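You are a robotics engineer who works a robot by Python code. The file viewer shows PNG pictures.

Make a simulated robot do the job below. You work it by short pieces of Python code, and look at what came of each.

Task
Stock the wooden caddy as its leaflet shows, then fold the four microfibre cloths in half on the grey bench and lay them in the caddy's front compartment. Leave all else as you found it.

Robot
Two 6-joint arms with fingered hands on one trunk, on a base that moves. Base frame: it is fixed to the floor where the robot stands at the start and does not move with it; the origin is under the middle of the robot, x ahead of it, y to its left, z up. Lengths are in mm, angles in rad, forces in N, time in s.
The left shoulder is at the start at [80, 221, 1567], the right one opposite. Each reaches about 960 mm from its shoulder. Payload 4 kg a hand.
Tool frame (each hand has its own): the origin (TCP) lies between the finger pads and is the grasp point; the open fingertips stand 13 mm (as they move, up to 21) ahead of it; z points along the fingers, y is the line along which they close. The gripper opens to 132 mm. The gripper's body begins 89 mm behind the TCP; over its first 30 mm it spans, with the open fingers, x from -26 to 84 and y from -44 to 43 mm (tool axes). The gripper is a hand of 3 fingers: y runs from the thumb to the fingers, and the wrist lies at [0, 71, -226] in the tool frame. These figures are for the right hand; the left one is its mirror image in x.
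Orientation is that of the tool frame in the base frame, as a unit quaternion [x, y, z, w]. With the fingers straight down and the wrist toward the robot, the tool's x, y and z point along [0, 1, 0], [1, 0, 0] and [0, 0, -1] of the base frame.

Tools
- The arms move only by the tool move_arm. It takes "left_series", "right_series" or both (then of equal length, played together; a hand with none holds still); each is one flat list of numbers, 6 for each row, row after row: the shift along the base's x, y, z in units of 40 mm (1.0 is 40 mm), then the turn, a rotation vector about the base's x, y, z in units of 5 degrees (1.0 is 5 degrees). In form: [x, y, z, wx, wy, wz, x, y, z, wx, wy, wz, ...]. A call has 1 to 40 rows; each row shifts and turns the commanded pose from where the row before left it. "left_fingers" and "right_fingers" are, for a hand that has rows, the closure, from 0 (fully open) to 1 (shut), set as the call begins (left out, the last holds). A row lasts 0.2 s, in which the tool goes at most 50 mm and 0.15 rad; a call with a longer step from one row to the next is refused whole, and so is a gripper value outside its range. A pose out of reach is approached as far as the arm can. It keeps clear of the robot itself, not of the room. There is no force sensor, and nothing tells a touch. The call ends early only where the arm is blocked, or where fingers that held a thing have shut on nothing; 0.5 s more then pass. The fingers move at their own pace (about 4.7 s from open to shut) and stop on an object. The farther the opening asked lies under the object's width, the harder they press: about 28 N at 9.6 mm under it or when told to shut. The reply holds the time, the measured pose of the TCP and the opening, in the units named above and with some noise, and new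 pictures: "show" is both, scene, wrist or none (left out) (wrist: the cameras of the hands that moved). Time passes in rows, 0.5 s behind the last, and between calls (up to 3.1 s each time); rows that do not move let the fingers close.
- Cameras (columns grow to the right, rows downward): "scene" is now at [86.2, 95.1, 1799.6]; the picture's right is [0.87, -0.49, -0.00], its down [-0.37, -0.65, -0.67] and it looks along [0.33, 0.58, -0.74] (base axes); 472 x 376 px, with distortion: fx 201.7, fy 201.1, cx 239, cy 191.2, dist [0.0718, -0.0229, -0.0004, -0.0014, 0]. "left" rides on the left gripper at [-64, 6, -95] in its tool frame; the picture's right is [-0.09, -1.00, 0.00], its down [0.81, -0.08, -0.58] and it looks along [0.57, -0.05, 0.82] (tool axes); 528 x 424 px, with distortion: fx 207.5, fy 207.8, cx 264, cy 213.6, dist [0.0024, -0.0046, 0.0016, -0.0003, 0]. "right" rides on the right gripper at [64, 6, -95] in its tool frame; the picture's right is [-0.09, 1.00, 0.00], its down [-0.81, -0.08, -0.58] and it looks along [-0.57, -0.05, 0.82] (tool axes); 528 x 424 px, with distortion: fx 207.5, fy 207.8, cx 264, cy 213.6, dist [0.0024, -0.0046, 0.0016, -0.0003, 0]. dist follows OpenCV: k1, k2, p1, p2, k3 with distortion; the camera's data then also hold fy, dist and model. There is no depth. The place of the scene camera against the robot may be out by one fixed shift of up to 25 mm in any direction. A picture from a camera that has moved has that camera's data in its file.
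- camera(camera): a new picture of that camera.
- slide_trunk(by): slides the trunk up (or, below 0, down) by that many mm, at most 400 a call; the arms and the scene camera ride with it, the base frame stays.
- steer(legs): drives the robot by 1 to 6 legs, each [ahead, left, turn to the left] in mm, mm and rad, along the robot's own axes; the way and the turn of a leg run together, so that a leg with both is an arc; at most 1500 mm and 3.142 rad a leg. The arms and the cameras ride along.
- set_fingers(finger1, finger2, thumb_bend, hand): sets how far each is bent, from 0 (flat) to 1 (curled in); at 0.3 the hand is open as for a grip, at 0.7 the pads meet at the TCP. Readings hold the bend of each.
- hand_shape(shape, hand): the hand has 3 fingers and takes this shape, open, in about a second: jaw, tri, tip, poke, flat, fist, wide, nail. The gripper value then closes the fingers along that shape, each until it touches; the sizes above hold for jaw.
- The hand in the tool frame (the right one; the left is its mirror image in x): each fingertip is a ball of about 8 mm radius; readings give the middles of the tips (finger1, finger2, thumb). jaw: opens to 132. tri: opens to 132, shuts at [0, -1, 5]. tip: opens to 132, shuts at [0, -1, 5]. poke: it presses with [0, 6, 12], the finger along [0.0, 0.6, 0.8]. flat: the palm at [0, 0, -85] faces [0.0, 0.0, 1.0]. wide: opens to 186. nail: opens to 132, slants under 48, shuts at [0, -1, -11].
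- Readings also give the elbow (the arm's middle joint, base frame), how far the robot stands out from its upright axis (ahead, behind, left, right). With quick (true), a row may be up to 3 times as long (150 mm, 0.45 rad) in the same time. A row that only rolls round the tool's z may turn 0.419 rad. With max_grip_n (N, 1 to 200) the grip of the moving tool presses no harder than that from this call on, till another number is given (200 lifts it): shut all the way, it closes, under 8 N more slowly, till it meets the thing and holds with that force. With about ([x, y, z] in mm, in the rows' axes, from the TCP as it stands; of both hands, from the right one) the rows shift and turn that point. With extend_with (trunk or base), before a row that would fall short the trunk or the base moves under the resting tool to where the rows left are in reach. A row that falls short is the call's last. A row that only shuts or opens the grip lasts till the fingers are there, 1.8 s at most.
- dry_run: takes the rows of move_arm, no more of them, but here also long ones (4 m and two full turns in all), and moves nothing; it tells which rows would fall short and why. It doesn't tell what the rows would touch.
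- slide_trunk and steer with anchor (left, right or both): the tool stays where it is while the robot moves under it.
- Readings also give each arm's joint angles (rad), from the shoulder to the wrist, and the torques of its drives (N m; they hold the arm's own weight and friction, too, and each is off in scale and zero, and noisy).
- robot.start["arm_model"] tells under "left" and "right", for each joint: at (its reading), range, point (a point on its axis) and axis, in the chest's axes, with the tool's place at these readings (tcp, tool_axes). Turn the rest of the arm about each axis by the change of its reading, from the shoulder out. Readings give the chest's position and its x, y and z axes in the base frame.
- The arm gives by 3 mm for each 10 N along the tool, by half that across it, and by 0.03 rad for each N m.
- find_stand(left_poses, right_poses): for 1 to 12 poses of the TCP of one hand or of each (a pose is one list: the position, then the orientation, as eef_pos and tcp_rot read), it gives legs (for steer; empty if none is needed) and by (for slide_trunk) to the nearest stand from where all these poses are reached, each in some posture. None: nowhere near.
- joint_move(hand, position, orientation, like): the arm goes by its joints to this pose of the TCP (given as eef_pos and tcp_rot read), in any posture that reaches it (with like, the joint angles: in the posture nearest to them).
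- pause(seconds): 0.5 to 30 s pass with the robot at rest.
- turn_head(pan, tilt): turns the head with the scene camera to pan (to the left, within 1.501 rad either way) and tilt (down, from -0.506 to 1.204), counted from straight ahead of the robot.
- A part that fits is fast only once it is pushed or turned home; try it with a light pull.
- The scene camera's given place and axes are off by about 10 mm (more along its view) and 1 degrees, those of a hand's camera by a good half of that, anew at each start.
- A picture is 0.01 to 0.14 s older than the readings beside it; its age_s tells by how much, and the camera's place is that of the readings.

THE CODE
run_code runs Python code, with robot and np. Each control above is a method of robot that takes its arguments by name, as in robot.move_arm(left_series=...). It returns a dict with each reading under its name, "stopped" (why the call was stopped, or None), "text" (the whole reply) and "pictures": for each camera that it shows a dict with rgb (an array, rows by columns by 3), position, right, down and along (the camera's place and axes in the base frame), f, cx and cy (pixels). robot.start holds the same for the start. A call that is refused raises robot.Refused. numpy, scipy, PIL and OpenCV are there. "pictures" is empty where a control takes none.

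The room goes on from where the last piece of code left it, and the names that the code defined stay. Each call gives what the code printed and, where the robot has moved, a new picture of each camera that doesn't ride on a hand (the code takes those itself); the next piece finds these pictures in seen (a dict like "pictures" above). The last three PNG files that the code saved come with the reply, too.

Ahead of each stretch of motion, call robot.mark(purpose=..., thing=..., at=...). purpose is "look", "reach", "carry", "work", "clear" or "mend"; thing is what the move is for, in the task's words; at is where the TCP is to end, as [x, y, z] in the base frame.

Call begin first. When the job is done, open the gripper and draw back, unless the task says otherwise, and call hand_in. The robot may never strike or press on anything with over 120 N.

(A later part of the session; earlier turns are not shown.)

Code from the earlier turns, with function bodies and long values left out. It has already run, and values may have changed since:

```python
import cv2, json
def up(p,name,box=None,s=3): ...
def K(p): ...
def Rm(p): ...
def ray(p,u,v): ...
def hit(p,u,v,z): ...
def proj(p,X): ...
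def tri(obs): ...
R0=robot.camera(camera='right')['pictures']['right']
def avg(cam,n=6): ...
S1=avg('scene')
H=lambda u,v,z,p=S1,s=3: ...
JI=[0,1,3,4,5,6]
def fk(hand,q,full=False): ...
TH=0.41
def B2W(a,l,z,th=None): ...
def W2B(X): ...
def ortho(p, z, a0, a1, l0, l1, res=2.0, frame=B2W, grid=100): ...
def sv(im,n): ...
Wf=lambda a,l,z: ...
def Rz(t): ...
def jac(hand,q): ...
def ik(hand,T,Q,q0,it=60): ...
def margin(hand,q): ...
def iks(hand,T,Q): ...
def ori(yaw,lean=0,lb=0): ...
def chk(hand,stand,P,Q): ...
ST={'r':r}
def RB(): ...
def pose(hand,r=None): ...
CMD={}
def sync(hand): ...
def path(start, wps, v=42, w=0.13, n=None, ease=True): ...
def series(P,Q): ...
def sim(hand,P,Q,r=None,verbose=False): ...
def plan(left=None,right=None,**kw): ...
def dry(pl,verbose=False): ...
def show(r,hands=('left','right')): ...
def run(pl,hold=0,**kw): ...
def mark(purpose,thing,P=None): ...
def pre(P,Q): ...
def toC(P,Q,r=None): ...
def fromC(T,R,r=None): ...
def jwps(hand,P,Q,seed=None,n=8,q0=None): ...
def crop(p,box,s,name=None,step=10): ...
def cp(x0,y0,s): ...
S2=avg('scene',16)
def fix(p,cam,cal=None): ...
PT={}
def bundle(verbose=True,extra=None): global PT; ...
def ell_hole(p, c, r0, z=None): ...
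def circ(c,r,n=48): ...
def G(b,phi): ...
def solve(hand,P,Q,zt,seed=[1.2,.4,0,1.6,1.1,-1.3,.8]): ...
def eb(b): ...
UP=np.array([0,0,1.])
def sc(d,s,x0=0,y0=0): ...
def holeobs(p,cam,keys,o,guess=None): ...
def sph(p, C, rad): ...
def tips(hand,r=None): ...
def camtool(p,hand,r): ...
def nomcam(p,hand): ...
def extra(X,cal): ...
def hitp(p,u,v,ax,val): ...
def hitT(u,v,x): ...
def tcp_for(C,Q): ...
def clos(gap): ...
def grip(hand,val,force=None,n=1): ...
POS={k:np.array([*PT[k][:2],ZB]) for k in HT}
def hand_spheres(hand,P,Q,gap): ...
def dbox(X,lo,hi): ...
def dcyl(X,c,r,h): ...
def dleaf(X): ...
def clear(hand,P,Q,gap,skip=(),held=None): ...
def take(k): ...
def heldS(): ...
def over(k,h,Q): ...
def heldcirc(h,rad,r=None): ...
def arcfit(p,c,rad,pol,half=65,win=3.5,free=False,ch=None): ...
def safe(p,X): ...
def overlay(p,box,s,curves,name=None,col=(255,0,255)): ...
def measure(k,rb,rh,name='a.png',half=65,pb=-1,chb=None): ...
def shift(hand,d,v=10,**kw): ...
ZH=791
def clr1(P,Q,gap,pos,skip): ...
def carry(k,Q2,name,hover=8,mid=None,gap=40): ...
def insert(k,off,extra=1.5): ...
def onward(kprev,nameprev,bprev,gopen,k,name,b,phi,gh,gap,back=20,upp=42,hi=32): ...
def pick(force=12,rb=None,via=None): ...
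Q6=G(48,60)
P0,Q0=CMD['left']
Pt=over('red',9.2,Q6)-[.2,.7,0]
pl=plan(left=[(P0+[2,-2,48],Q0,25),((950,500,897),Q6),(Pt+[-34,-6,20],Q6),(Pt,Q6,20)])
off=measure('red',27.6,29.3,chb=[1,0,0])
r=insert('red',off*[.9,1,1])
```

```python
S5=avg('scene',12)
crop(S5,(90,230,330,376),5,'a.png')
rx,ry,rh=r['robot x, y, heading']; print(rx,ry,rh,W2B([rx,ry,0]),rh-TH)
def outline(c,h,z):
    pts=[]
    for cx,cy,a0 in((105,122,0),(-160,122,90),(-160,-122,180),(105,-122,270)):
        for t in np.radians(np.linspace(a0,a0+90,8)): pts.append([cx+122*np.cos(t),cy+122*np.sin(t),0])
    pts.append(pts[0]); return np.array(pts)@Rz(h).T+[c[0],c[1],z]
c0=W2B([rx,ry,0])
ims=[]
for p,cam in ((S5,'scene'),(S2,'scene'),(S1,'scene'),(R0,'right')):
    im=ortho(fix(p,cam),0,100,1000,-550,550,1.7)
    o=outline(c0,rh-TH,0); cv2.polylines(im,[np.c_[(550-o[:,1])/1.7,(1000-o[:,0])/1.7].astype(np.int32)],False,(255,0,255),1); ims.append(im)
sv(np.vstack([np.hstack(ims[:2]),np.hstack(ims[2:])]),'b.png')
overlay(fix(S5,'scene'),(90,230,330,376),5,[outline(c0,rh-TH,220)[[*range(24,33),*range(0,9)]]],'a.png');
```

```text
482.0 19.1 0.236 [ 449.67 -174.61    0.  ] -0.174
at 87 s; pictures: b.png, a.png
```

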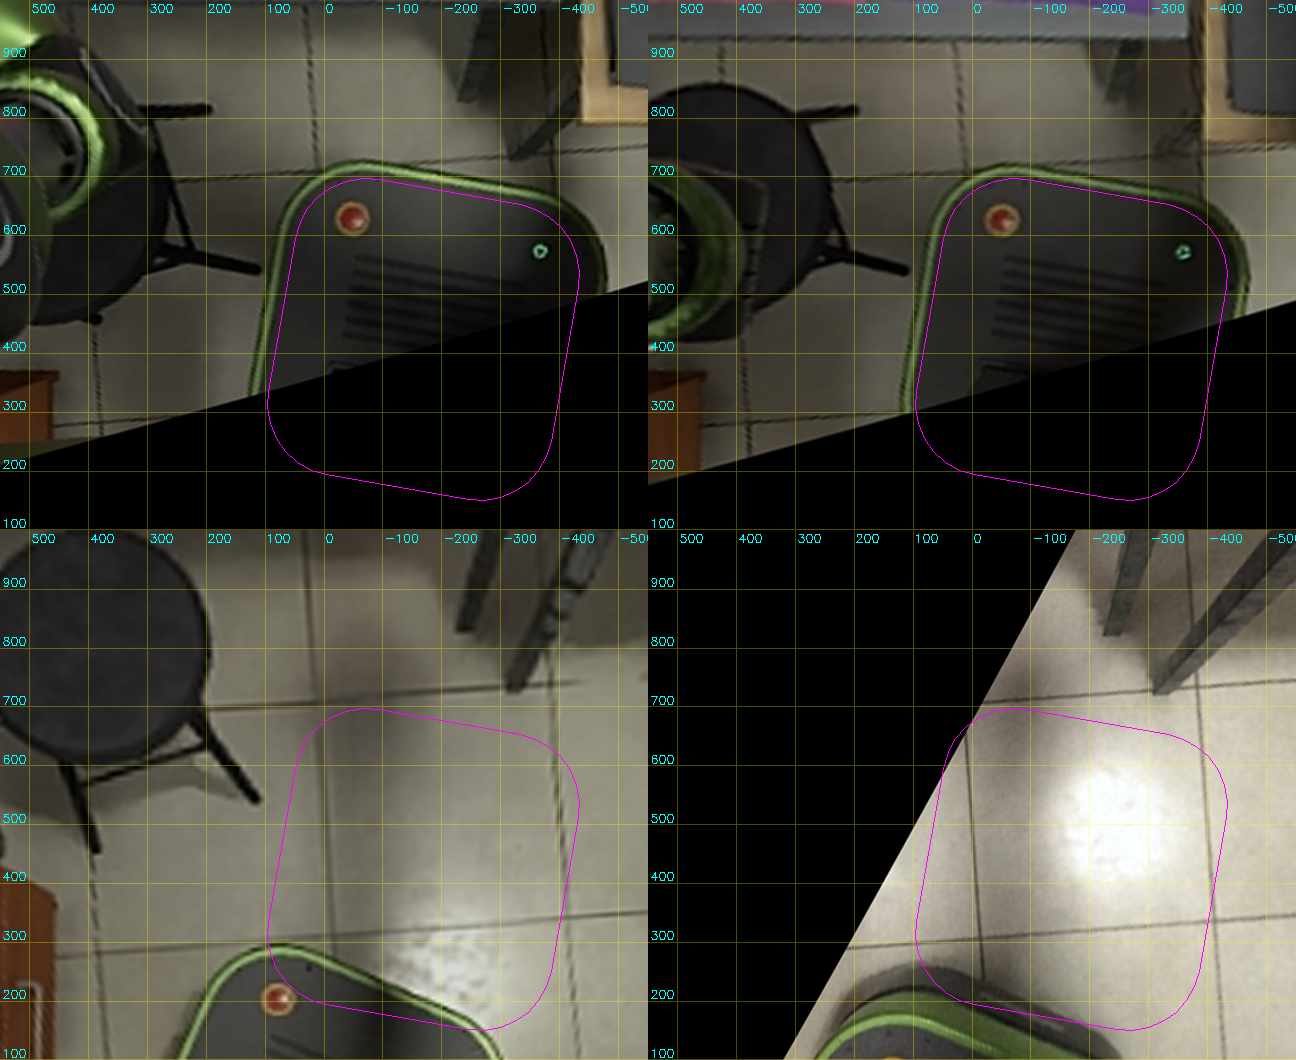

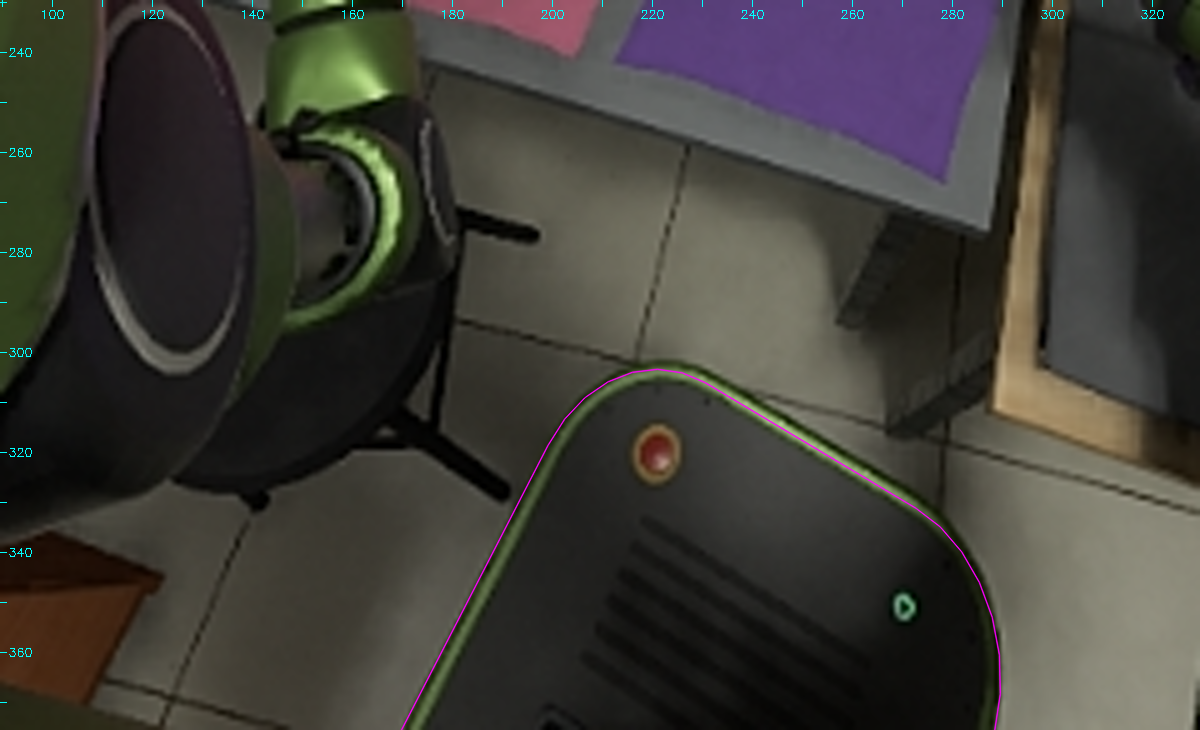

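```python
OBS=np.array([[540,107],[530,112],[550,112],[815,192],[725,-305],[725,-335],[828,-222],[455,380]])
def bclear(c,h):
    X=(OBS-c)@Rz(h)[:2,:2]; d=np.maximum(np.maximum(np.array([-165,-125])-X,X-np.array([108,125])),0); return (np.linalg.norm(d,axis=1)-122).min()
def sh(c,h,s): return np.array(c)+Rz(h)[:2,:2]@[72,221*s]
for h in (0,.15,.3,.45,.6,.75):
    best=None
    for a in range(380,520,5):
        for l in range(-260,-100,5):
            c=np.array([a,l])
            if bclear(c,h)<27: continue
            dl=np.linalg.norm(sh(c,h,1)-[1060,605]); dr=np.linalg.norm(sh(c,h,-1)-[1060,380]); m=max(dl,dr)
            if best is None or m<best[0]: best=(m,c,dl,dr,np.linalg.norm(sh(c,h,1)-[1105,268]),np.linalg.norm(sh(c,h,-1)-[1095,52]),sh(c,h,1),sh(c,h,-1))
    print(h,best)
```

```text
0 (np.float64(931.6490755643994), array([ 465, -170]), np.float64(761.8694113822919), np.float64(931.6490755643994), np.float64(608.0402947173814), np.float64(712.4696484763404), array([537.,  51.]), array([ 537., -391.]))
0.15 (np.float64(923.5650242790066), array([ 450, -185]), np.float64(800.8768262646423), np.float64(923.5650242790066), np.float64(656.1525124185416), np.float64(700.1830660673359), array([488.17,  44.28]), array([ 554.22, -392.76]))
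0.3 (np.float64(904.6344208552109), array([ 435, -190]), np.float64(838.3348560667471), np.float64(904.6344208552109), np.float64(703.6681343840224), np.float64(680.4946652600249), array([438.47,  42.41]), array([ 569.09, -379.85]))
0.45 (np.float64(872.6604147760552), array([ 425, -185]), np.float64(870.1695783350904), np.float64(872.6604147760552), np.float64(745.3380893482408), np.float64(650.2992405846852), array([393.7 ,  45.32]), array([ 585.96, -352.68]))
0.6 (np.float64(893.3240510284758), array([ 435, -185]), np.float64(893.3240510284758), np.float64(832.9370101386564), np.float64(770.4754605367453), np.float64(608.1313094163194), array([369.64,  38.05]), array([ 619.21, -326.74]))
0.75 (np.float64(907.6787726367546), array([ 455, -180]), np.float64(907.6787726367546), np.float64(783.4338032924284), np.float64(784.676847423556), np.float64(556.2847266320776), array([357.04,  30.78]), array([ 658.32, -292.63]))
at 87 s; pictures: none, as the robot has not moved
```

```python
cN=np.array([425,-186.]);hN=0.47
print([round(bclear(c0[:2]+(cN-c0[:2])*u,-0.174+(hN+.174)*u)) for u in np.linspace(0,1,9)])
def rfake(c,h,zt):
    R=RB()@Rz(h); return {'chest position':B2W(*c,zt)+R@[-5,1.5,0],'chest axes':R.T}
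SEED={'left':[0,.4,0,1.5,.3,-1.3,2.6],'right':[-.4,.4,0,1.5,-.5,-1.3,-2.3]}
def test(hand,P,Q,rf):
    q,e=ik(hand,*toC(P,Q,rf),SEED[hand]); el=fromC(jac(hand,q)[3][2],np.eye(3),rf)[0]
    return '%s e%.0f m%.2f %s el%s'%(hand[0],e,margin(hand,q),q[JI],el.round())
for zt in (1262,1220):
  rf=rfake(cN,hN,zt); print(zt)
  for n,Pl,Ql,Pr,Qr in [('pink mid',(930,250,796),ori(180),(932,63,796),ori(180)),
    ('pink up',(940,250,930),ori(180),(940,63,930),ori(180)),
    ('pink end',(815,250,800),ori(180),(815,63,800),ori(180)),
    ('purple mid',(935,-34,796),ori(162),(925,-221,796),ori(180)),
    ('purple up',(940,-34,930),ori(162),(940,-221,930),ori(180)),
    ('purple end',(815,-34,800),ori(162),(815,-221,800),ori(180)),
    ('drag',(1115,160,796),ori(178),(1115,-128,796),ori(180)),
    ('green mid',(1078,248,796),ori(180),(1073,61,796),ori(180)),
    ('orange mid',(1078,-34,796),ori(162),(1078,-221,796),ori(178)),
    ('caddy hi',(1060,590,925),ori(180,40,55),(1060,403,925),ori(180,40,65)),
    ('caddy lo',(950,590,815),ori(180,30,85),(950,403,815),ori(180,35,85))]:
    print(' ',n,test('left',Pl,Ql,rf),'|',test('right',Pr,Qr,rf))
```

```text
[46, 44, 39, 32, 26, 23, 23, 25, 30]
1262
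  pink mid l e0 m0.26 [-0.05  0.4   1.54  0.27 -1.3   2.74] el[555. 116. 932.] | r e0 m0.46 [-0.52  0.35  1.62 -0.57 -1.54 -2.26] el[ 680. -213.  924.]
  pink up l e0 m0.17 [-0.06  0.57  1.69  0.26 -1.6   2.83] el[604. 136. 968.] | r e0 m0.19 [-0.51  0.52  1.78 -0.58 -1.82 -2.45] el[ 712. -169.  956.]
  pink end l e0 m0.32 [ 0.06  0.14  1.92  0.33 -1.44  2.68] el[468.  89. 897.] | r e0 m0.29 [-0.74  0.22  1.82 -0.65 -1.72 -2.14] el[ 631. -239.  905.]
  purple mid l e0 m0.05 [-0.58  0.32  1.67  0.13 -1.3   2.95] el[542.  26. 918.] | r e0 m0.26 [ 0.01 -0.16  2.24 -0.29 -1.45 -2.75] el[ 570. -360.  886.]
  purple up l e0 m0.01 [-0.58  0.49  1.83  0.13 -1.63  3.  ] el[599.  19. 950.] | r e0 m0.11 [ 0.03  0.12  2.42 -0.29 -1.88 -2.89] el[ 666. -315.  895.]
  purple end l e0 m0.00 [-0.62  0.02  2.07  0.11 -1.4   3.  ] el[436.  36. 889.] | r e0 m0.10 [-0.23 -0.43  2.46 -0.43 -1.48 -2.53] el[ 497. -428.  905.]
  drag l e0 m0.15 [-0.29  0.94  0.59  0.19 -0.85  2.85] el[ 709.  101. 1073.] | r e0 m0.29 [ 0.01  0.38  1.57 -0.3  -1.32 -2.71] el[ 747. -274.  929.]
  green mid l e0 m0.26 [-0.15  0.85  0.75  0.25 -0.95  2.75] el[ 681.  140. 1046.] | r e0 m0.65 [-0.31  0.6   1.22 -0.49 -1.32 -2.36] el[ 761. -180.  974.]
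  orange mid l e0 m0.12 [-0.56  0.74  0.98  0.17 -1.03  2.88] el[ 668.   18. 1010.] | r e0 m0.17 [ 0.16  0.21  1.82 -0.22 -1.37 -2.83] el[ 699. -316.  903.]
  caddy hi l e0 m0.57 [ 0.23  1.01  0.61  0.67 -0.52  1.82] el[ 648.  259. 1095.] | r e25 m0.00 [-0.6   1.3   0.03 -1.12 -0.59 -1.11] el[ 767.  -25. 1199.]
  caddy lo l e0 m0.69 [ 0.27  0.85  0.73  0.27 -0.73  2.09] el[ 616.  249. 1043.] | r e21 m0.00 [-0.68  1.18  0.03 -0.89 -0.56 -1.17] el[ 736.  -21. 1155.]
1220
  pink mid l e0 m0.23 [-0.05  0.44  1.61  0.27 -1.4   2.77] el[566. 121. 897.] | r e0 m0.37 [-0.52  0.39  1.69 -0.57 -1.64 -2.32] el[ 687. -202.  888.]
  pink up l e0 m0.15 [-0.06  0.63  1.71  0.26 -1.69  2.85] el[622. 143. 942.] | r e0 m0.11 [-0.51  0.59  1.81 -0.6  -1.9  -2.51] el[ 724. -152.  930.]
  pink end l e0 m0.29 [ 0.06  0.19  1.99  0.33 -1.56  2.72] el[484.  98. 860.] | r e0 m0.20 [-0.74  0.27  1.89 -0.67 -1.81 -2.21] el[ 637. -224.  869.]
  purple mid l e0 m0.03 [-0.58  0.36  1.74  0.13 -1.41  2.97] el[555.  24. 883.] | r e0 m0.22 [ 0.01 -0.1   2.32 -0.29 -1.58 -2.79] el[ 590. -350.  843.]
  purple up l e2 m0.00 [-0.58  0.56  1.86  0.13 -1.73  3.  ] el[620.  17. 924.] | r e4 m0.00 [ 0.03  0.24  2.45 -0.31 -2.01 -2.94] el[ 703. -298.  865.]
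  purple end l e3 m0.00 [-0.62  0.08  2.14  0.11 -1.53  3.  ] el[455.  33. 850.] | r e0 m0.01 [-0.23 -0.36  2.56 -0.43 -1.62 -2.59] el[ 515. -413.  856.]
  drag l e0 m0.12 [-0.29  0.92  0.75  0.17 -0.99  2.88] el[ 706.  101. 1025.] | r e0 m0.26 [ 0.01  0.42  1.64 -0.29 -1.42 -2.74] el[ 758. -268.  893.]
  green mid l e0 m0.22 [-0.15  0.85  0.88  0.23 -1.07  2.78] el[ 681.  140. 1003.] | r e0 m0.59 [-0.31  0.62  1.3  -0.48 -1.41 -2.41] el[ 766. -175.  938.]
  orange mid l e0 m0.10 [-0.56  0.75  1.07  0.16 -1.14  2.9 ] el[672.  18. 972.] | r e0 m0.15 [ 0.16  0.25  1.89 -0.22 -1.48 -2.86] el[ 714. -311.  867.]
  caddy hi l e0 m0.70 [ 0.23  1.    0.73  0.56 -0.62  1.96] el[ 648.  259. 1052.] | r e11 m0.00 [-0.6   1.36  0.03 -1.09 -0.62 -1.16] el[ 769.  -22. 1181.]
  caddy lo l e0 m0.83 [ 0.27  0.84  0.86  0.24 -0.85  2.13] el[615. 247. 999.] | r e0 m0.18 [-0.68  1.15  0.21 -0.79 -0.68 -1.31] el[ 735.  -24. 1103.]
at 87 s; pictures: none, as the robot has not moved
```

```python
def bpath(cN,hN): return [round(bclear(c0[:2]+(cN-c0[:2])*u,-0.174+(hN+.174)*u)) for u in np.linspace(0,1,9)]
for cN,hN,zt in ((np.array([433,-190.]),.58,1250),(np.array([440,-188.]),.66,1250)):
  rf=rfake(cN,hN,zt); print(cN,hN,zt,bpath(cN,hN))
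  for n,Pl,Ql,Pr,Qr in [('pink mid',(930,250,796),ori(180),(932,63,796),ori(180)),
    ('pink up',(940,250,925),ori(180,10),(940,63,925),ori(180,10)),
    ('pink end',(820,250,800),ori(180),(820,63,800),ori(180)),
    ('purple mid',(935,-34,796),ori(158),(925,-221,796),ori(180)),
    ('purple up',(945,-34,925),ori(156,15),(940,-221,925),ori(180,10)),
    ('purple end',(820,-34,800),ori(156),(820,-221,800),ori(180)),
    ('drag',(1110,150,796),ori(178),(1115,-128,796),ori(180)),
    ('green mid',(1078,248,796),ori(180),(1073,61,796),ori(180)),
    ('orange mid',(1078,-34,796),ori(160),(1078,-221,796),ori(178)),
    ('caddy hi',(1055,577,920),ori(180,38,45),(1055,390,920),ori(180,42,62)),
    ('caddy lo',(950,577,815),ori(180,22,80),(950,390,815),ori(180,32,82))]:
    print(' ',n,test('left',Pl,Ql,rf),'|',test('right',Pr,Qr,rf))
```

```text
[ 433. -190.] 0.58 1250 [46, 43, 37, 29, 24, 22, 24, 25, 28]
  pink mid l e0 m0.26 [-0.16  0.46  1.48  0.28 -1.3   2.74] el[556. 115. 932.] | r e0 m0.40 [-0.44  0.3   1.74 -0.58 -1.61 -2.28] el[ 691. -212.  903.]
  pink up l e0 m0.20 [-0.14  0.52  1.74  0.34 -1.45  2.81] el[572. 128. 945.] | r e0 m0.24 [-0.49  0.41  1.94 -0.76 -1.76 -2.45] el[ 702. -174.  921.]
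  pink end l e0 m0.31 [-0.06  0.21  1.86  0.33 -1.46  2.69] el[474.  92. 893.] | r e0 m0.23 [-0.66  0.18  1.91 -0.67 -1.77 -2.15] el[ 648. -236.  888.]
  purple mid l e0 m0.14 [-0.66  0.37  1.62  0.2  -1.32  2.86] el[543.  20. 915.] | r e0 m0.23 [ 0.13 -0.22  2.34 -0.28 -1.47 -2.76] el[ 573. -355.  876.]
  purple up l e0 m0.17 [-0.66  0.39  1.93  0.2  -1.4   2.83] el[551.  19. 919.] | r e8 m0.00 [ 0.09 -0.05  2.57 -0.37 -1.72 -2.87] el[ 633. -326.  874.]
  purple end l e0 m0.13 [-0.68  0.09  2.02  0.21 -1.44  2.87] el[445.  27. 881.] | r e0 m0.02 [-0.13 -0.49  2.54 -0.43 -1.49 -2.53] el[ 505. -429.  901.]
  drag l e0 m0.15 [-0.4   1.02  0.47  0.19 -0.81  2.85] el[ 707.   93. 1088.] | r e0 m0.27 [ 0.13  0.32  1.71 -0.29 -1.39 -2.73] el[ 752. -269.  906.]
  green mid l e0 m0.28 [-0.25  0.96  0.59  0.27 -0.89  2.72] el[ 684.  139. 1067.] | r e0 m0.61 [-0.22  0.52  1.39 -0.49 -1.4  -2.39] el[ 768. -179.  944.]
  orange mid l e0 m0.19 [-0.65  0.8   0.89  0.21 -1.02  2.81] el[ 668.   14. 1018.] | r e0 m0.14 [ 0.29  0.15  1.94 -0.21 -1.42 -2.86] el[ 705. -309.  885.]
  caddy hi l e0 m0.44 [ 0.14  1.08  0.48  0.9  -0.53  1.69] el[ 636.  262. 1108.] | r e0 m0.69 [-0.52  0.96  0.72 -0.92 -0.82 -1.44] el[ 762.  -43. 1065.]
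  caddy lo l e0 m0.47 [ 0.17  1.    0.5   0.41 -0.74  2.05] el[ 618.  263. 1080.] | r e0 m0.62 [-0.6   0.9   0.65 -0.7  -0.88 -1.48] el[ 734.  -43. 1046.]
[ 440. -188.] 0.66 1250 [46, 42, 35, 26, 20, 19, 20, 22, 27]
  pink mid l e0 m0.27 [-0.24  0.49  1.43  0.28 -1.28  2.74] el[554. 115. 938.] | r e0 m0.37 [-0.37  0.24  1.82 -0.59 -1.64 -2.28] el[ 697. -211.  895.]
  pink up l e0 m0.20 [-0.22  0.55  1.7   0.34 -1.43  2.8 ] el[568. 127. 951.] | r e0 m0.21 [-0.43  0.36  2.02 -0.77 -1.8  -2.47] el[ 710. -170.  913.]
  pink end l e0 m0.31 [-0.14  0.24  1.82  0.33 -1.44  2.69] el[472.  93. 896.] | r e0 m0.20 [-0.61  0.13  1.98 -0.68 -1.8  -2.14] el[ 658. -237.  883.]
  purple mid l e0 m0.15 [-0.73  0.4   1.58  0.21 -1.31  2.85] el[542.  17. 920.] | r e0 m0.17 [ 0.24 -0.29  2.4  -0.27 -1.46 -2.79] el[ 567. -347.  880.]
  purple up l e0 m0.18 [-0.74  0.42  1.9   0.21 -1.39  2.82] el[547.  16. 923.] | r e34 m0.00 [ 0.2  -0.11  2.57 -0.35 -1.72 -2.89] el[ 630. -320.  873.]
  purple end l e0 m0.14 [-0.75  0.12  1.99  0.21 -1.44  2.86] el[444.  23. 883.] | r e9 m0.00 [-0.04 -0.58  2.57 -0.43 -1.45 -2.52] el[ 499. -430.  915.]
  drag l e4 m0.18 [-0.48  1.11  0.28  0.21 -0.71  2.82] el[ 709.   93. 1119.] | r e0 m0.25 [ 0.23  0.26  1.79 -0.28 -1.41 -2.75] el[ 753. -263.  897.]
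  green mid l e0 m0.33 [-0.33  1.07  0.36  0.3  -0.79  2.68] el[ 691.  141. 1105.] | r e0 m0.57 [-0.14  0.45  1.5  -0.48 -1.44 -2.41] el[ 771. -177.  930.]
  orange mid l e0 m0.21 [-0.72  0.85  0.8   0.22 -0.98  2.79] el[ 668.   11. 1032.] | r e0 m0.12 [ 0.4   0.1   2.01 -0.19 -1.43 -2.89] el[ 704. -299.  881.]
  caddy hi l e3 m0.18 [ 0.05  1.21  0.21  1.12 -0.44  1.44] el[ 638.  267. 1154.] | r e0 m0.89 [-0.46  0.85  0.93 -0.86 -0.9  -1.53] el[ 767.  -43. 1031.]
  caddy lo l e2 m0.18 [ 0.09  1.14  0.21  0.49 -0.6   1.95] el[ 624.  272. 1130.] | r e0 m0.83 [-0.54  0.78  0.87 -0.66 -0.97 -1.55] el[ 738.  -48. 1011.]
at 87 s; pictures: none, as the robot has not moved
```

```python
cN=np.array([427,-191.]);hN=.55;h0=rh-TH;dth=hN-h0
d=Rz(-h0)[:2,:2]@(cN-c0[:2]); uv_=Rz(-dth/2)[:2,:2]@d/np.sinc(dth/2/np.pi); print(uv_,dth)
print([round(bclear(c0[:2]+Rz(h0+dth*u/2)[:2,:2]@uv_*u*np.sinc(dth*u/2/np.pi),h0+dth*u)) for u in np.linspace(0,1,11)])
def predrive(P,Q): R=Rz(-dth); return R@(np.array(P,float)-[*cN,0])+[*c0[:2],0],R@Q
POS['red']=np.array([1123,376,ZH])
Rw=predrive((932,63,915),ori(180)); print(Rw[0])
P0,Q0=CMD['left']; dd=-42*eb(48)+26*UP
Lh=(np.array([929,250,865.]),ori(180))
wl=[(P0+dd*.6,Q0,22),(P0+dd,Q0,30),((1010,290,895),ori(158,30,65)),Lh]
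pll=plan(left=wl); sim('left',*pll['left']); clear('left',*pll['left'],68)
qr,e=ik('right',*toC(*Rw),[-0.44,0.4,0,1.8,-0.58,-1.7,-2.4]); print(qr,e)
wr=jwps('right',*Rw,seed=qr,n=12)
plr=plan(right=wr); sim('right',*plr['right'],verbose=True); clear('right',*plr['right'],90)
```

```text
[-25.89 -12.13] 0.724
[46, 43, 39, 33, 28, 24, 23, 24, 26, 31, 32]
[ 996.24 -318.83  915.  ]
left rows 13 err 0.1 margin 0.33 step 0.21 elbow z 893 end q [ 0.81  0.13  2.15  0.4  -1.68  2.67]
{'block': (4, 0, 'finger'), 'red': (6, 0, 'finger'), 'sideR': (16, 0, 'finger'), 'bru': (21, 0, 'finger'), 'wallR': (31, 0, 'finger'), 'bench': (33, 0, 'finger')}
[-0.46  0.45  0.    1.85 -0.6  -1.83 -2.43] 0.00930827366426917
[ 927. -338.  947.] [-0.17 -0.09  2.44  0.69 -1.45  1.7 ] 0.0 [ 488. -406.  886.]
[ 932. -341.  949.] [-0.17 -0.09  2.43  0.67 -1.46  1.64] 0.0 [ 491. -406.  886.]
[ 944. -347.  954.] [-0.18 -0.07  2.42  0.64 -1.48  1.52] 0.0 [ 496. -406.  886.]
[ 955. -351.  958.] [-0.19 -0.06  2.41  0.6  -1.48  1.41] 0.0 [ 500. -406.  886.]
[ 966. -353.  964.] [-0.2  -0.05  2.39  0.56 -1.49  1.29] 0.0 [ 505. -405.  886.]
[ 977. -353.  969.] [-0.21 -0.03  2.37  0.52 -1.5   1.17] 0.0 [ 512. -405.  887.]
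[ 987. -354.  975.] [-0.22 -0.02  2.36  0.49 -1.51  1.05] 0.0 [ 517. -405.  887.]
[ 997. -353.  981.] [-0.22  0.    2.34  0.45 -1.52  0.93] 0.0 [ 523. -404.  888.]
[1006. -350.  986.] [-0.23  0.02  2.32  0.42 -1.54  0.81] 0.0 [ 530. -403.  888.]
[1014. -345.  991.] [-0.24  0.03  2.3   0.38 -1.54  0.69] 0.0 [ 535. -403.  889.]
[1021. -341.  995.] [-0.25  0.05  2.29  0.34 -1.56  0.57] 0.0 [ 541. -402.  890.]
[1028. -334.  998.] [-0.26  0.07  2.27  0.3  -1.57  0.46] 0.0 [ 548. -401.  891.]
[1034. -327. 1000.] [-0.27  0.08  2.25  0.26 -1.58  0.34] 0.0 [ 552. -400.  892.]
[1039. -320. 1000.] [-0.27  0.1   2.23  0.23 -1.59  0.22] 0.0 [ 558. -399.  893.]
[1044. -312. 1000.] [-0.28  0.11  2.21  0.19 -1.6   0.1 ] 0.0 [ 564. -397.  894.]
[1047. -304. 1000.] [-0.29  0.13  2.2   0.15 -1.61 -0.02] 0.0 [ 570. -396.  895.]
[1050. -296.  999.] [-0.3   0.15  2.18  0.12 -1.63 -0.14] 0.0 [ 577. -394.  897.]
[1053. -288.  995.] [-0.31  0.16  2.16  0.08 -1.63 -0.27] 0.0 [ 582. -393.  899.]
[1054. -281.  991.] [-0.32  0.18  2.15  0.04 -1.64 -0.39] 0.0 [ 587. -391.  900.]
[1054. -275.  986.] [-0.32  0.19  2.13  0.   -1.66 -0.51] 0.0 [ 593. -390.  902.]
[1054. -269.  979.] [-0.33  0.21  2.11 -0.04 -1.67 -0.63] 0.0 [ 598. -388.  904.]
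[1054. -264.  973.] [-0.34  0.23  2.09 -0.07 -1.68 -0.75] 0.0 [ 604. -386.  906.]
[1052. -260.  966.] [-0.35  0.24  2.07 -0.11 -1.69 -0.87] 0.0 [ 610. -384.  908.]
[1050. -258.  958.] [-0.36  0.26  2.06 -0.15 -1.7  -1.  ] 0.0 [ 615. -382.  910.]
[1047. -257.  950.] [-0.37  0.28  2.04 -0.19 -1.71 -1.12] 0.0 [ 621. -380.  912.]
[1044. -258.  943.] [-0.37  0.29  2.02 -0.22 -1.72 -1.24] 0.0 [ 626. -377.  914.]
[1040. -259.  936.] [-0.38  0.31  2.   -0.26 -1.73 -1.37] 0.0 [ 631. -375.  917.]
[1036. -261.  929.] [-0.39  0.33  1.98 -0.3  -1.74 -1.49] 0.0 [ 637. -372.  919.]
[1031. -266.  923.] [-0.4   0.34  1.97 -0.34 -1.76 -1.61] 0.0 [ 642. -370.  922.]
[1026. -271.  918.] [-0.41  0.36  1.95 -0.38 -1.76 -1.74] 0.0 [ 647. -367.  924.]
[1021. -278.  914.] [-0.42  0.38  1.93 -0.42 -1.78 -1.86] 0.0 [ 653. -364.  928.]
[1015. -286.  911.] [-0.43  0.39  1.91 -0.46 -1.79 -1.99] 0.0 [ 657. -361.  930.]
[1010. -294.  911.] [-0.44  0.41  1.89 -0.5  -1.8  -2.11] 0.0 [ 662. -358.  933.]
[1004. -303.  911.] [-0.45  0.43  1.87 -0.54 -1.81 -2.24] 0.0 [ 668. -355.  937.]
[ 999. -314.  913.] [-0.45  0.44  1.86 -0.58 -1.82 -2.37] 0.0 [ 672. -352.  940.]
[ 996. -319.  915.] [-0.46  0.45  1.85 -0.6  -1.83 -2.43] 0.0 [ 674. -351.  941.]
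right rows 35 err 0.0 margin 0.13 step 0.13 elbow z 886 end q [-0.46  0.45  1.85 -0.6  -1.83 -2.43]
{'tray': (27, 31, 'finger')}
at 87 s; pictures: none, as the robot has not moved
```

```python
def pad(pl):
    N=max(len(v[0]) for v in pl.values())
    return {h:(np.concatenate([P,np.repeat(P[-1:],N-len(P),0)]),np.concatenate([Q,np.repeat(Q[-1:],N-len(Q),0)])) for h,(P,Q) in pl.items()}
pll=plan(left=wl,n=20)
pl=pad({**pll,**plr})
d=robot.dry_run(**{h+'_series':series(*pl[h]) for h in pl}); print(d['text'][:200])
assert 'every row' in d['text']
mark('clear','red jar',P0+dd); grip('left',clos(68))
mark('reach','pink cloth',(929,250,796))
r=run(pl,right_fingers=clos(44))
L11=avg('left',6); crop(L11,(0,0,528,424),2,'a.png',20);
```

```text
every row is in reach
left fingertips at the last pose, as now bent (base frame): [[717.0, 598.0, 858.0], [726.0, 576.0, 858.0], [784.0, 614.0, 859.0]]
right fingertips at the last pose, as now bent (
t 87.8 stopped None chest z 1262.4
left [1120.31  373.71  835.7 ] err [ 0.32  1.04 -1.65] rot err [-0.11 -0.04 -0.06] gap 66.6 q [ 0.76  0.18  1.64  0.68 -0.82  1.21] tq [ 0.31 11.89  8.    0.39  0.67 -0.49]
[[-11.2, 41.7, 5.4], [12.0, 41.1, 4.6], [-0.6, -41.8, 4.3]]
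t 95.3 stopped None chest z 1262.4
left [929.72 250.79 863.6 ] err [ 0.72  0.79 -1.4 ] rot err [-0.03 -0.16  0.08] gap 67.2 q [ 0.82  0.12  2.16  0.4  -1.68  2.67] tq [ 0.18  8.55  6.89  0.27  0.34 -0.35]
right [ 995.92 -318.15  914.  ] err [-0.32  0.68 -1.  ] rot err [-0.14  0.09 -0.15] gap 43.8 q [-0.46  0.44  1.86 -0.6  -1.83 -2.44] tq [-1.32 22.18  2.31 -0.29  0.29 -0.14]
at 95 s; pictures: scene, a.png
```

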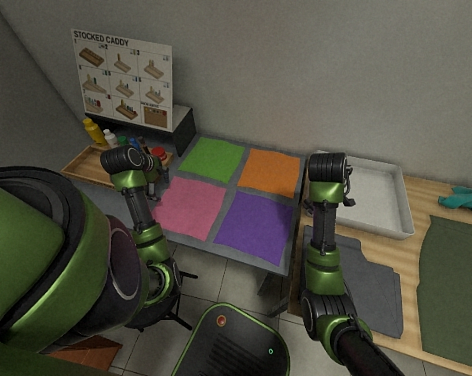

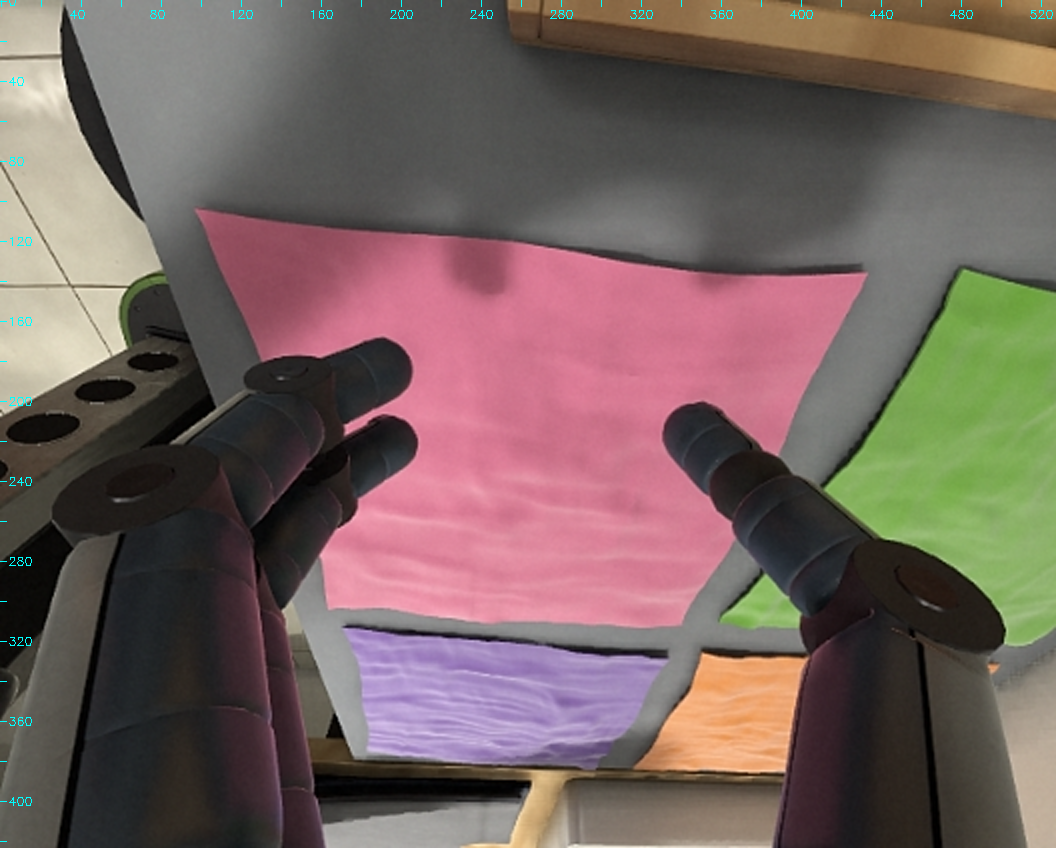

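```python
mark('reach','pink cloth with both hands',(932,63,915))
r=robot.steer(legs=[[float(uv_[0]),float(uv_[1]),float(dth)]],anchor='left'); ST['r']=r; print(r['text'][:300]); print(r['robot x, y, heading'],W2B([*r['robot x, y, heading'][:2],0]))
r=robot.turn_head(pan=0.0,tilt=0.8); ST['r']=r
sync('left');sync('right');show(r)
S6=avg('scene',8);L12=avg('left',4);R12=avg('right',4)
crop(S6,(0,0,472,376),3,'a.png',20)
def clothpoly(n): return np.array([PT[n+k] for k in('FL','FR','BR','BL','FL')])
def dense(X,n=10): return np.concatenate([np.linspace(X[i],X[i+1],n) for i in range(len(X)-1)])
ims=[overlay(fix(p,c),(0,0,528,424),1.4,[dense(clothpoly(n)) for n in 'pvgo']) for p,c in((L12,'left'),(R12,'right'))]; sv(np.hstack(ims),'b.png')
```

```text
clock: 101.8
left_eef_pos: [758.2, 597.1, 863.7]
left_tcp_rot: [0.834, -0.552, -0.001, -0.001]
left_finger_gap: 67.2
left_shape: jaw
left_bend: [0.5, 0.5, 0.49]
left_fingertips: [[-11.2, 41.7, 5.4], [12.0, 41.1, 4.6], [0.3, -43.0, 4.2]]
left_joint angles: [-0.141, 0.489, 0.0, 1.618, 0.255, -1.452, 2
[464.5, -7.5, 0.944] [ 423.01 -192.03    0.  ]
t 103.2 stopped None chest z 1262.4
left [933.81 245.63 863.6 ] err [0. 0. 0.] rot err [0. 0. 0.] gap 67.2 q [-0.14  0.49  1.62  0.26 -1.45  2.79] tq [-0.12 15.87  7.3   0.18  0.4  -0.33]
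right [933.79  59.95 914.2 ] err [0. 0. 0.] rot err [0. 0. 0.] gap 43.8 q [-0.46  0.44  1.87 -0.6  -1.84 -2.44] tq [-1.55 20.86  2.52 -0.13  0.43 -0.06]
at 103 s; pictures: scene, a.png, b.png
```

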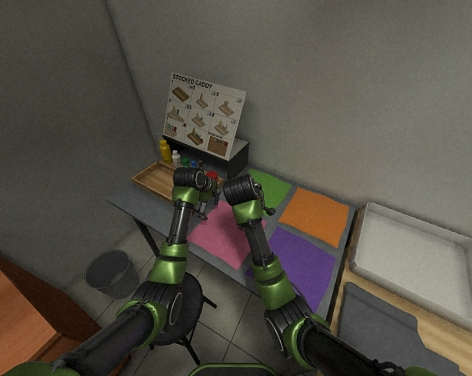

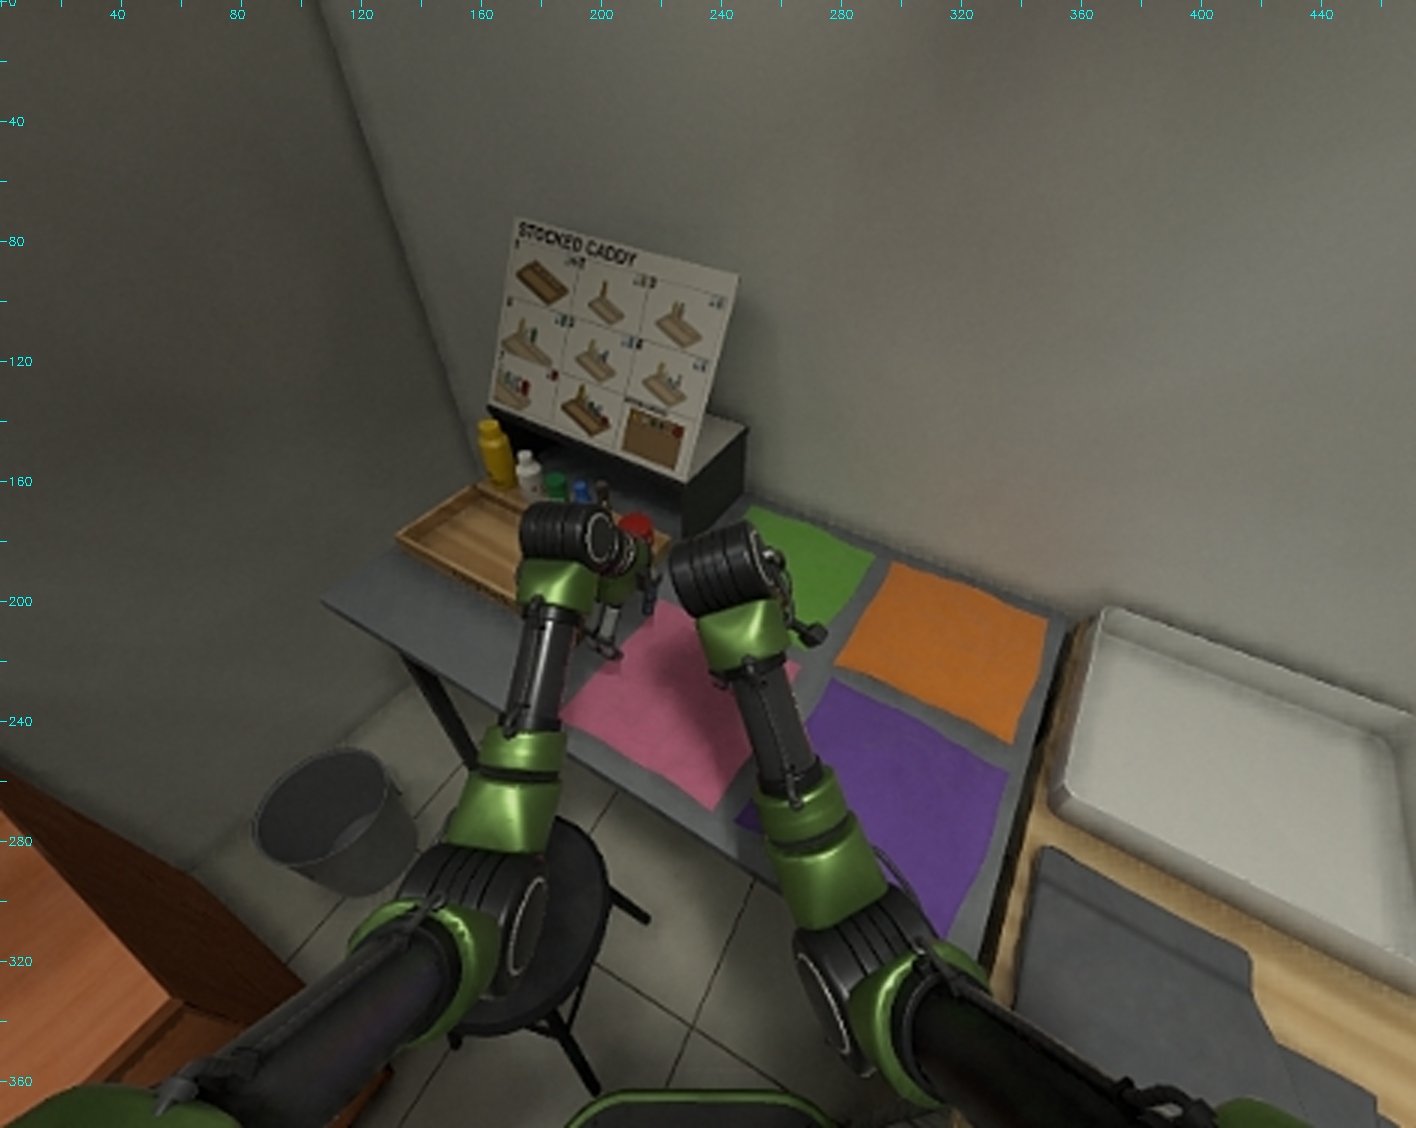

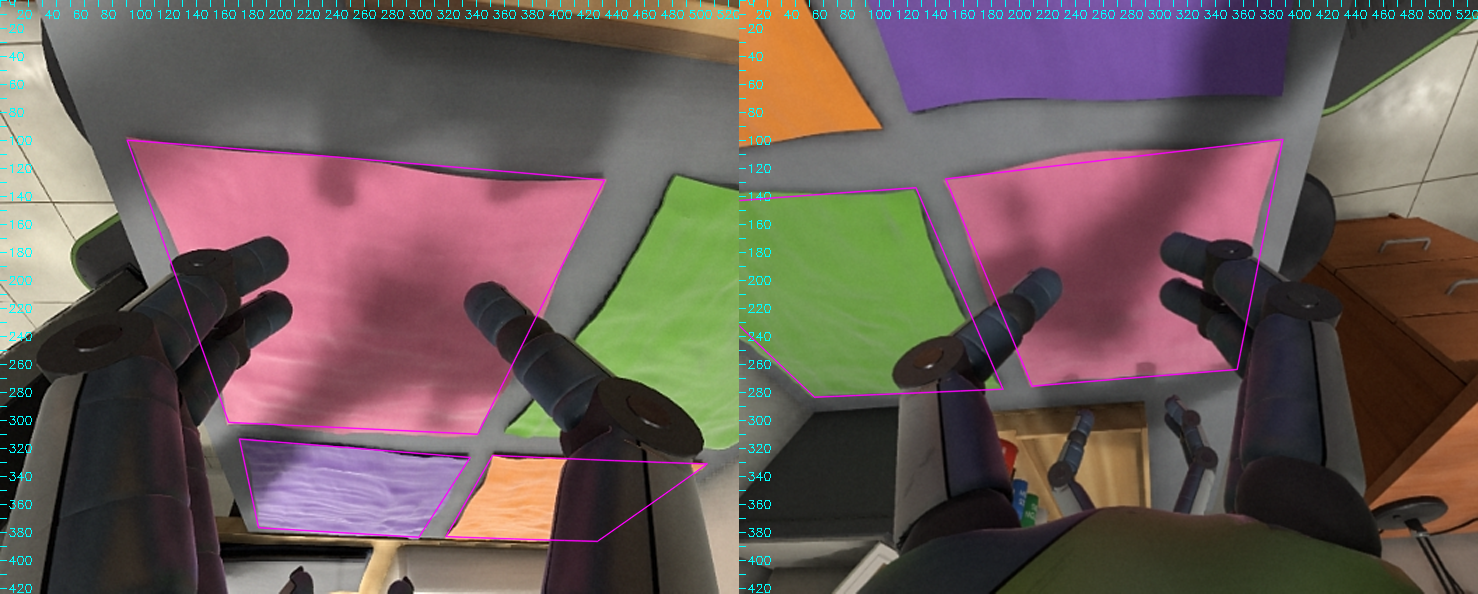

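```python
QV=ori(180)
mark('reach','pink cloth',(928.5,247,798))
pl=plan(left=[((928.5,246,812),QV,30),((928.5,246,798.5),QV,7)],right=[((932,60.5,812),QV,35),((932,60.5,798.2),QV,7)])
r=run(pl,left_fingers=clos(44),right_fingers=clos(44),max_grip_n=20)
def pics(box=(120,100,410,330),s=2.4,name='a.png',n=3):
    ST['L']=avg('left',n);ST['R']=avg('right',n)
    sv(np.hstack([crop(ST['L'],box,s,step=20),crop(ST['R'],box,s,step=20)]),name)
pics(); print(tips('left'),tips('right'))
```

```text
t 105.4 stopped None chest z 1262.4
left [927.88 245.81 798.8 ] err [-0.62 -0.19  0.3 ] rot err [0.1  0.06 0.02] gap 43.5 q [-0.14  0.42  1.53  0.26 -1.3   2.75] tq [ 0.1  15.16  7.63  0.21  0.33 -0.32]
right [931.68  61.63 798.2 ] err [-0.32  1.13  0.  ] rot err [-0.06  0.1   0.08] gap 43.8 q [-0.46  0.3   1.71 -0.57 -1.58 -2.27] tq [-1.21 19.4   3.21 -0.35  0.18 -0.02]
[[897.27 259.11 794.06]
 [898.08 234.11 793.61]
 [958.58 245.23 794.97]] [[901.19  49.38 793.66]
 [902.06  72.88 793.04]
 [962.28  61.17 794.15]]
at 105 s; pictures: scene, a.png
```

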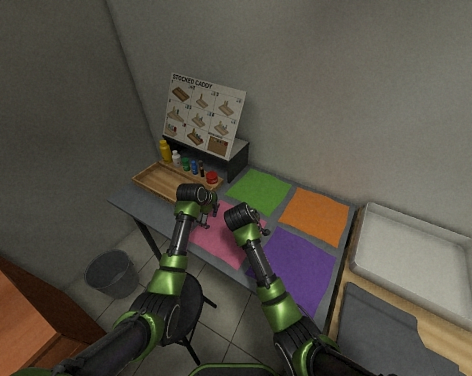

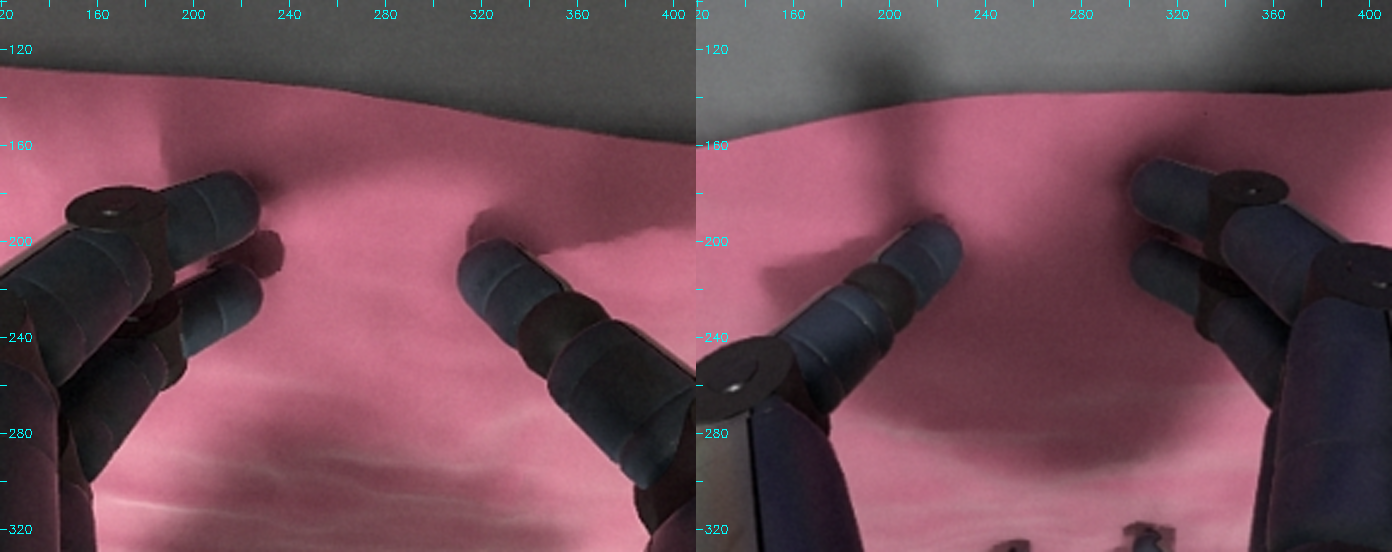

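```python
def shift2(dl,dr=None,v=10,**kw):
    dr=dl if dr is None else dr
    pl=plan(left=[(CMD['left'][0]+np.array(dl,float),CMD['left'][1],v)],right=[(CMD['right'][0]+np.array(dr,float),CMD['right'][1],v)],ease=False); return run(pl,**kw)
mark('work','fold the pink cloth',(928.5,247,795))
r=shift2([0,0,-3.2]); pics(); print(tips('left'),tips('right'))
```

```text
t 106.0 stopped None chest z 1262.4
left [927.74 245.98 795.8 ] err [-0.76 -0.02  0.5 ] rot err [0.1  0.06 0.02] gap 43.5 q [-0.14  0.41  1.53  0.26 -1.29  2.75] tq [ 0.2  14.72  7.48  0.22  0.45 -0.34]
right [931.28  61.7  795.8 ] err [-0.72  1.2   0.8 ] rot err [-0.06  0.1   0.08] gap 43.8 q [-0.46  0.3   1.71 -0.57 -1.57 -2.27] tq [-1.52 18.89  2.97 -0.3   0.4  -0.02]
[[897.13 259.28 791.06]
 [897.94 234.28 790.61]
 [958.44 245.4  791.97]] [[900.79  49.45 791.26]
 [901.65  72.95 790.64]
 [961.87  61.24 791.75]]
at 106 s; pictures: scene, a.png
```

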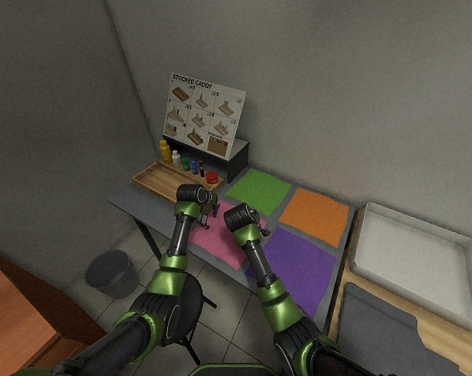

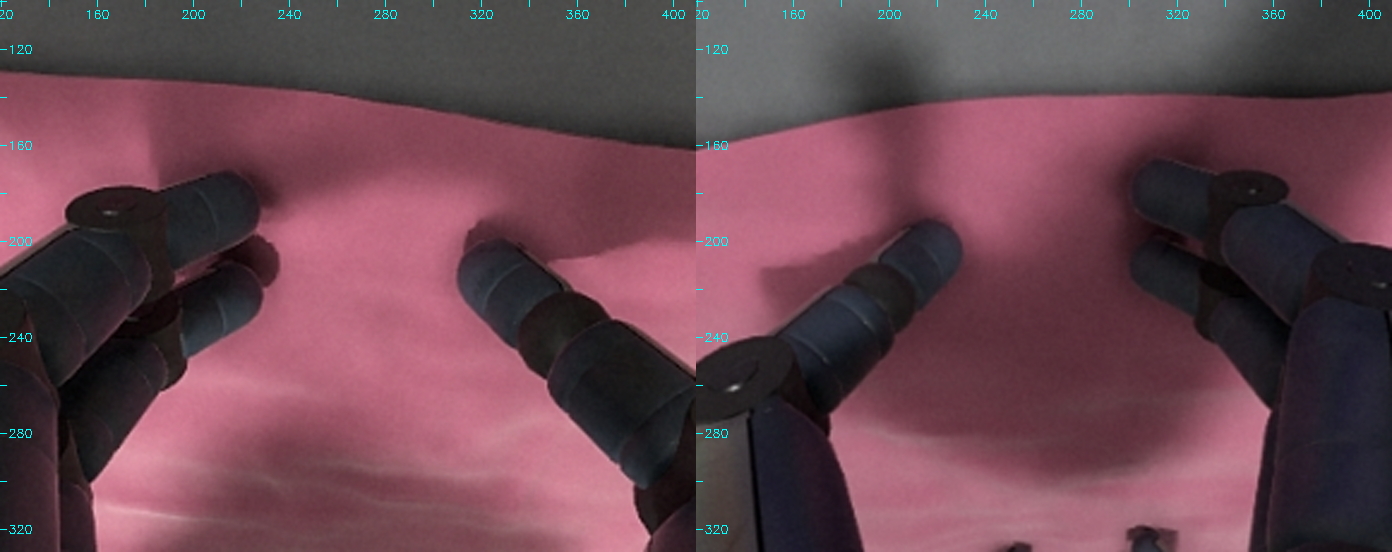

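```python
r=shift2([0,0,-2.7],[0,0,-2.3]); pics(); print(tips('left'),tips('right'))
```

```text
t 106.6 stopped None chest z 1262.6
left [927.7  245.89 794.8 ] err [-0.8  -0.11  2.2 ] rot err [0.19 0.13 0.02] gap 43.7 q [-0.14  0.41  1.52  0.26 -1.29  2.75] tq [-0.65 13.32  6.06  0.33  0.23 -0.23]
right [931.2   61.51 794.9 ] err [-0.8   1.01  2.2 ] rot err [0.1  0.06 0.08] gap 44.0 q [-0.46  0.29  1.7  -0.57 -1.57 -2.27] tq [-0.09 16.88  2.09 -0.22  0.13 -0.1 ]
[[897.09 259.19 790.11]
 [897.89 234.2  789.63]
 [958.39 245.31 790.93]] [[900.71  49.28 790.31]
 [901.58  72.78 789.75]
 [961.79  61.06 790.87]]
at 107 s; pictures: scene, a.png
```

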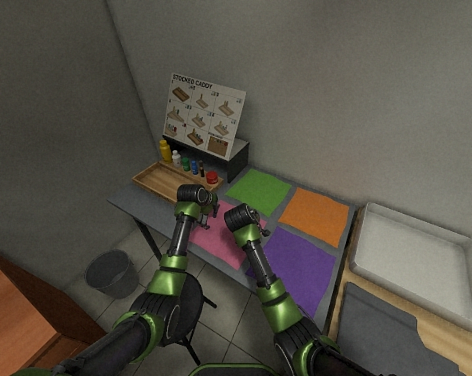

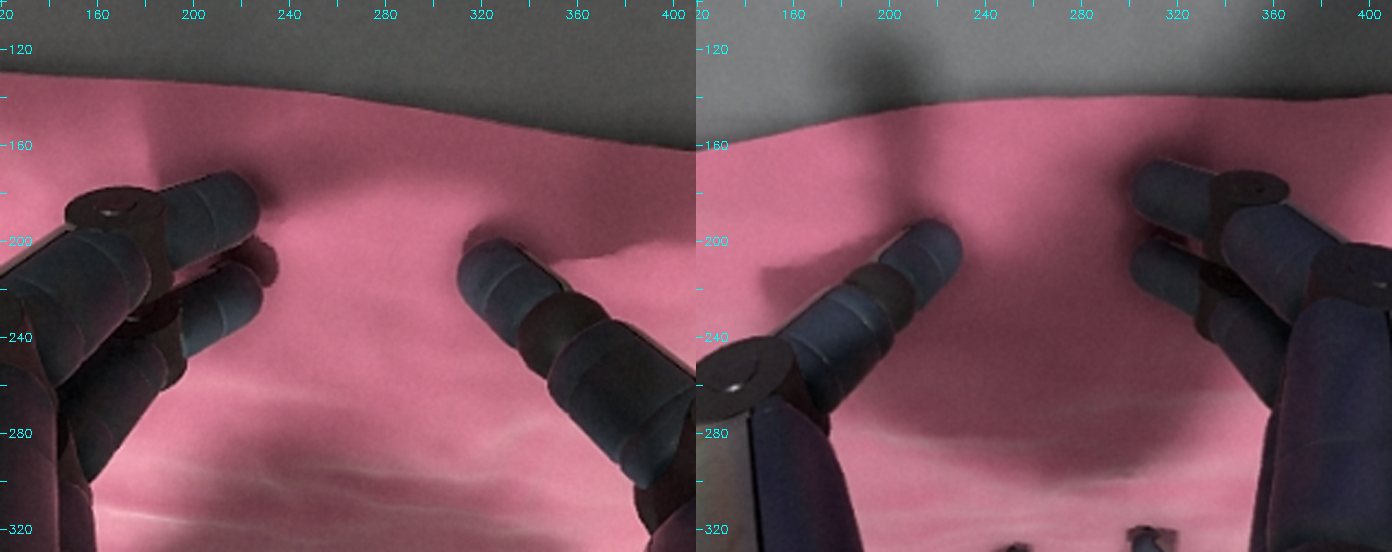

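```python
def grip2(val,n=1,**kw):
    r=robot.move_arm(left_series=[0.]*6*n,right_series=[0.]*6*n,left_fingers=val,right_fingers=val,**kw); ST['r']=r; show(r); print(r['left_fingertips'],r['right_fingertips']); return r
r=grip2(1.0,max_grip_n=20)
pics(box=(60,80,470,340),s=1.7)
```

```text
t 109.6 stopped None chest z 1262.4
left [927.9  245.59 793.4 ] err [-0.6  -0.41  0.8 ] rot err [0.19 0.13 0.02] gap 6.7 q [-0.14  0.41  1.52  0.26 -1.29  2.75] tq [-0.22 14.    7.06  0.37  0.57 -0.33]
right [931.56  61.35 794.1 ] err [-0.44  0.85  1.4 ] rot err [-0.06  0.1   0.08] gap 4.6 q [-0.46  0.29  1.7  -0.57 -1.57 -2.27] tq [-1.08 18.74  2.65 -0.21  0.04 -0.14]
[[-11.7, 15.8, 4.4], [12.2, 15.0, 3.7], [0.1, 5.4, -0.9]] [[11.3, 9.6, 2.7], [-12.1, 12.7, 2.3], [0.3, 4.7, -1.9]]
at 110 s; pictures: scene, a.png
```

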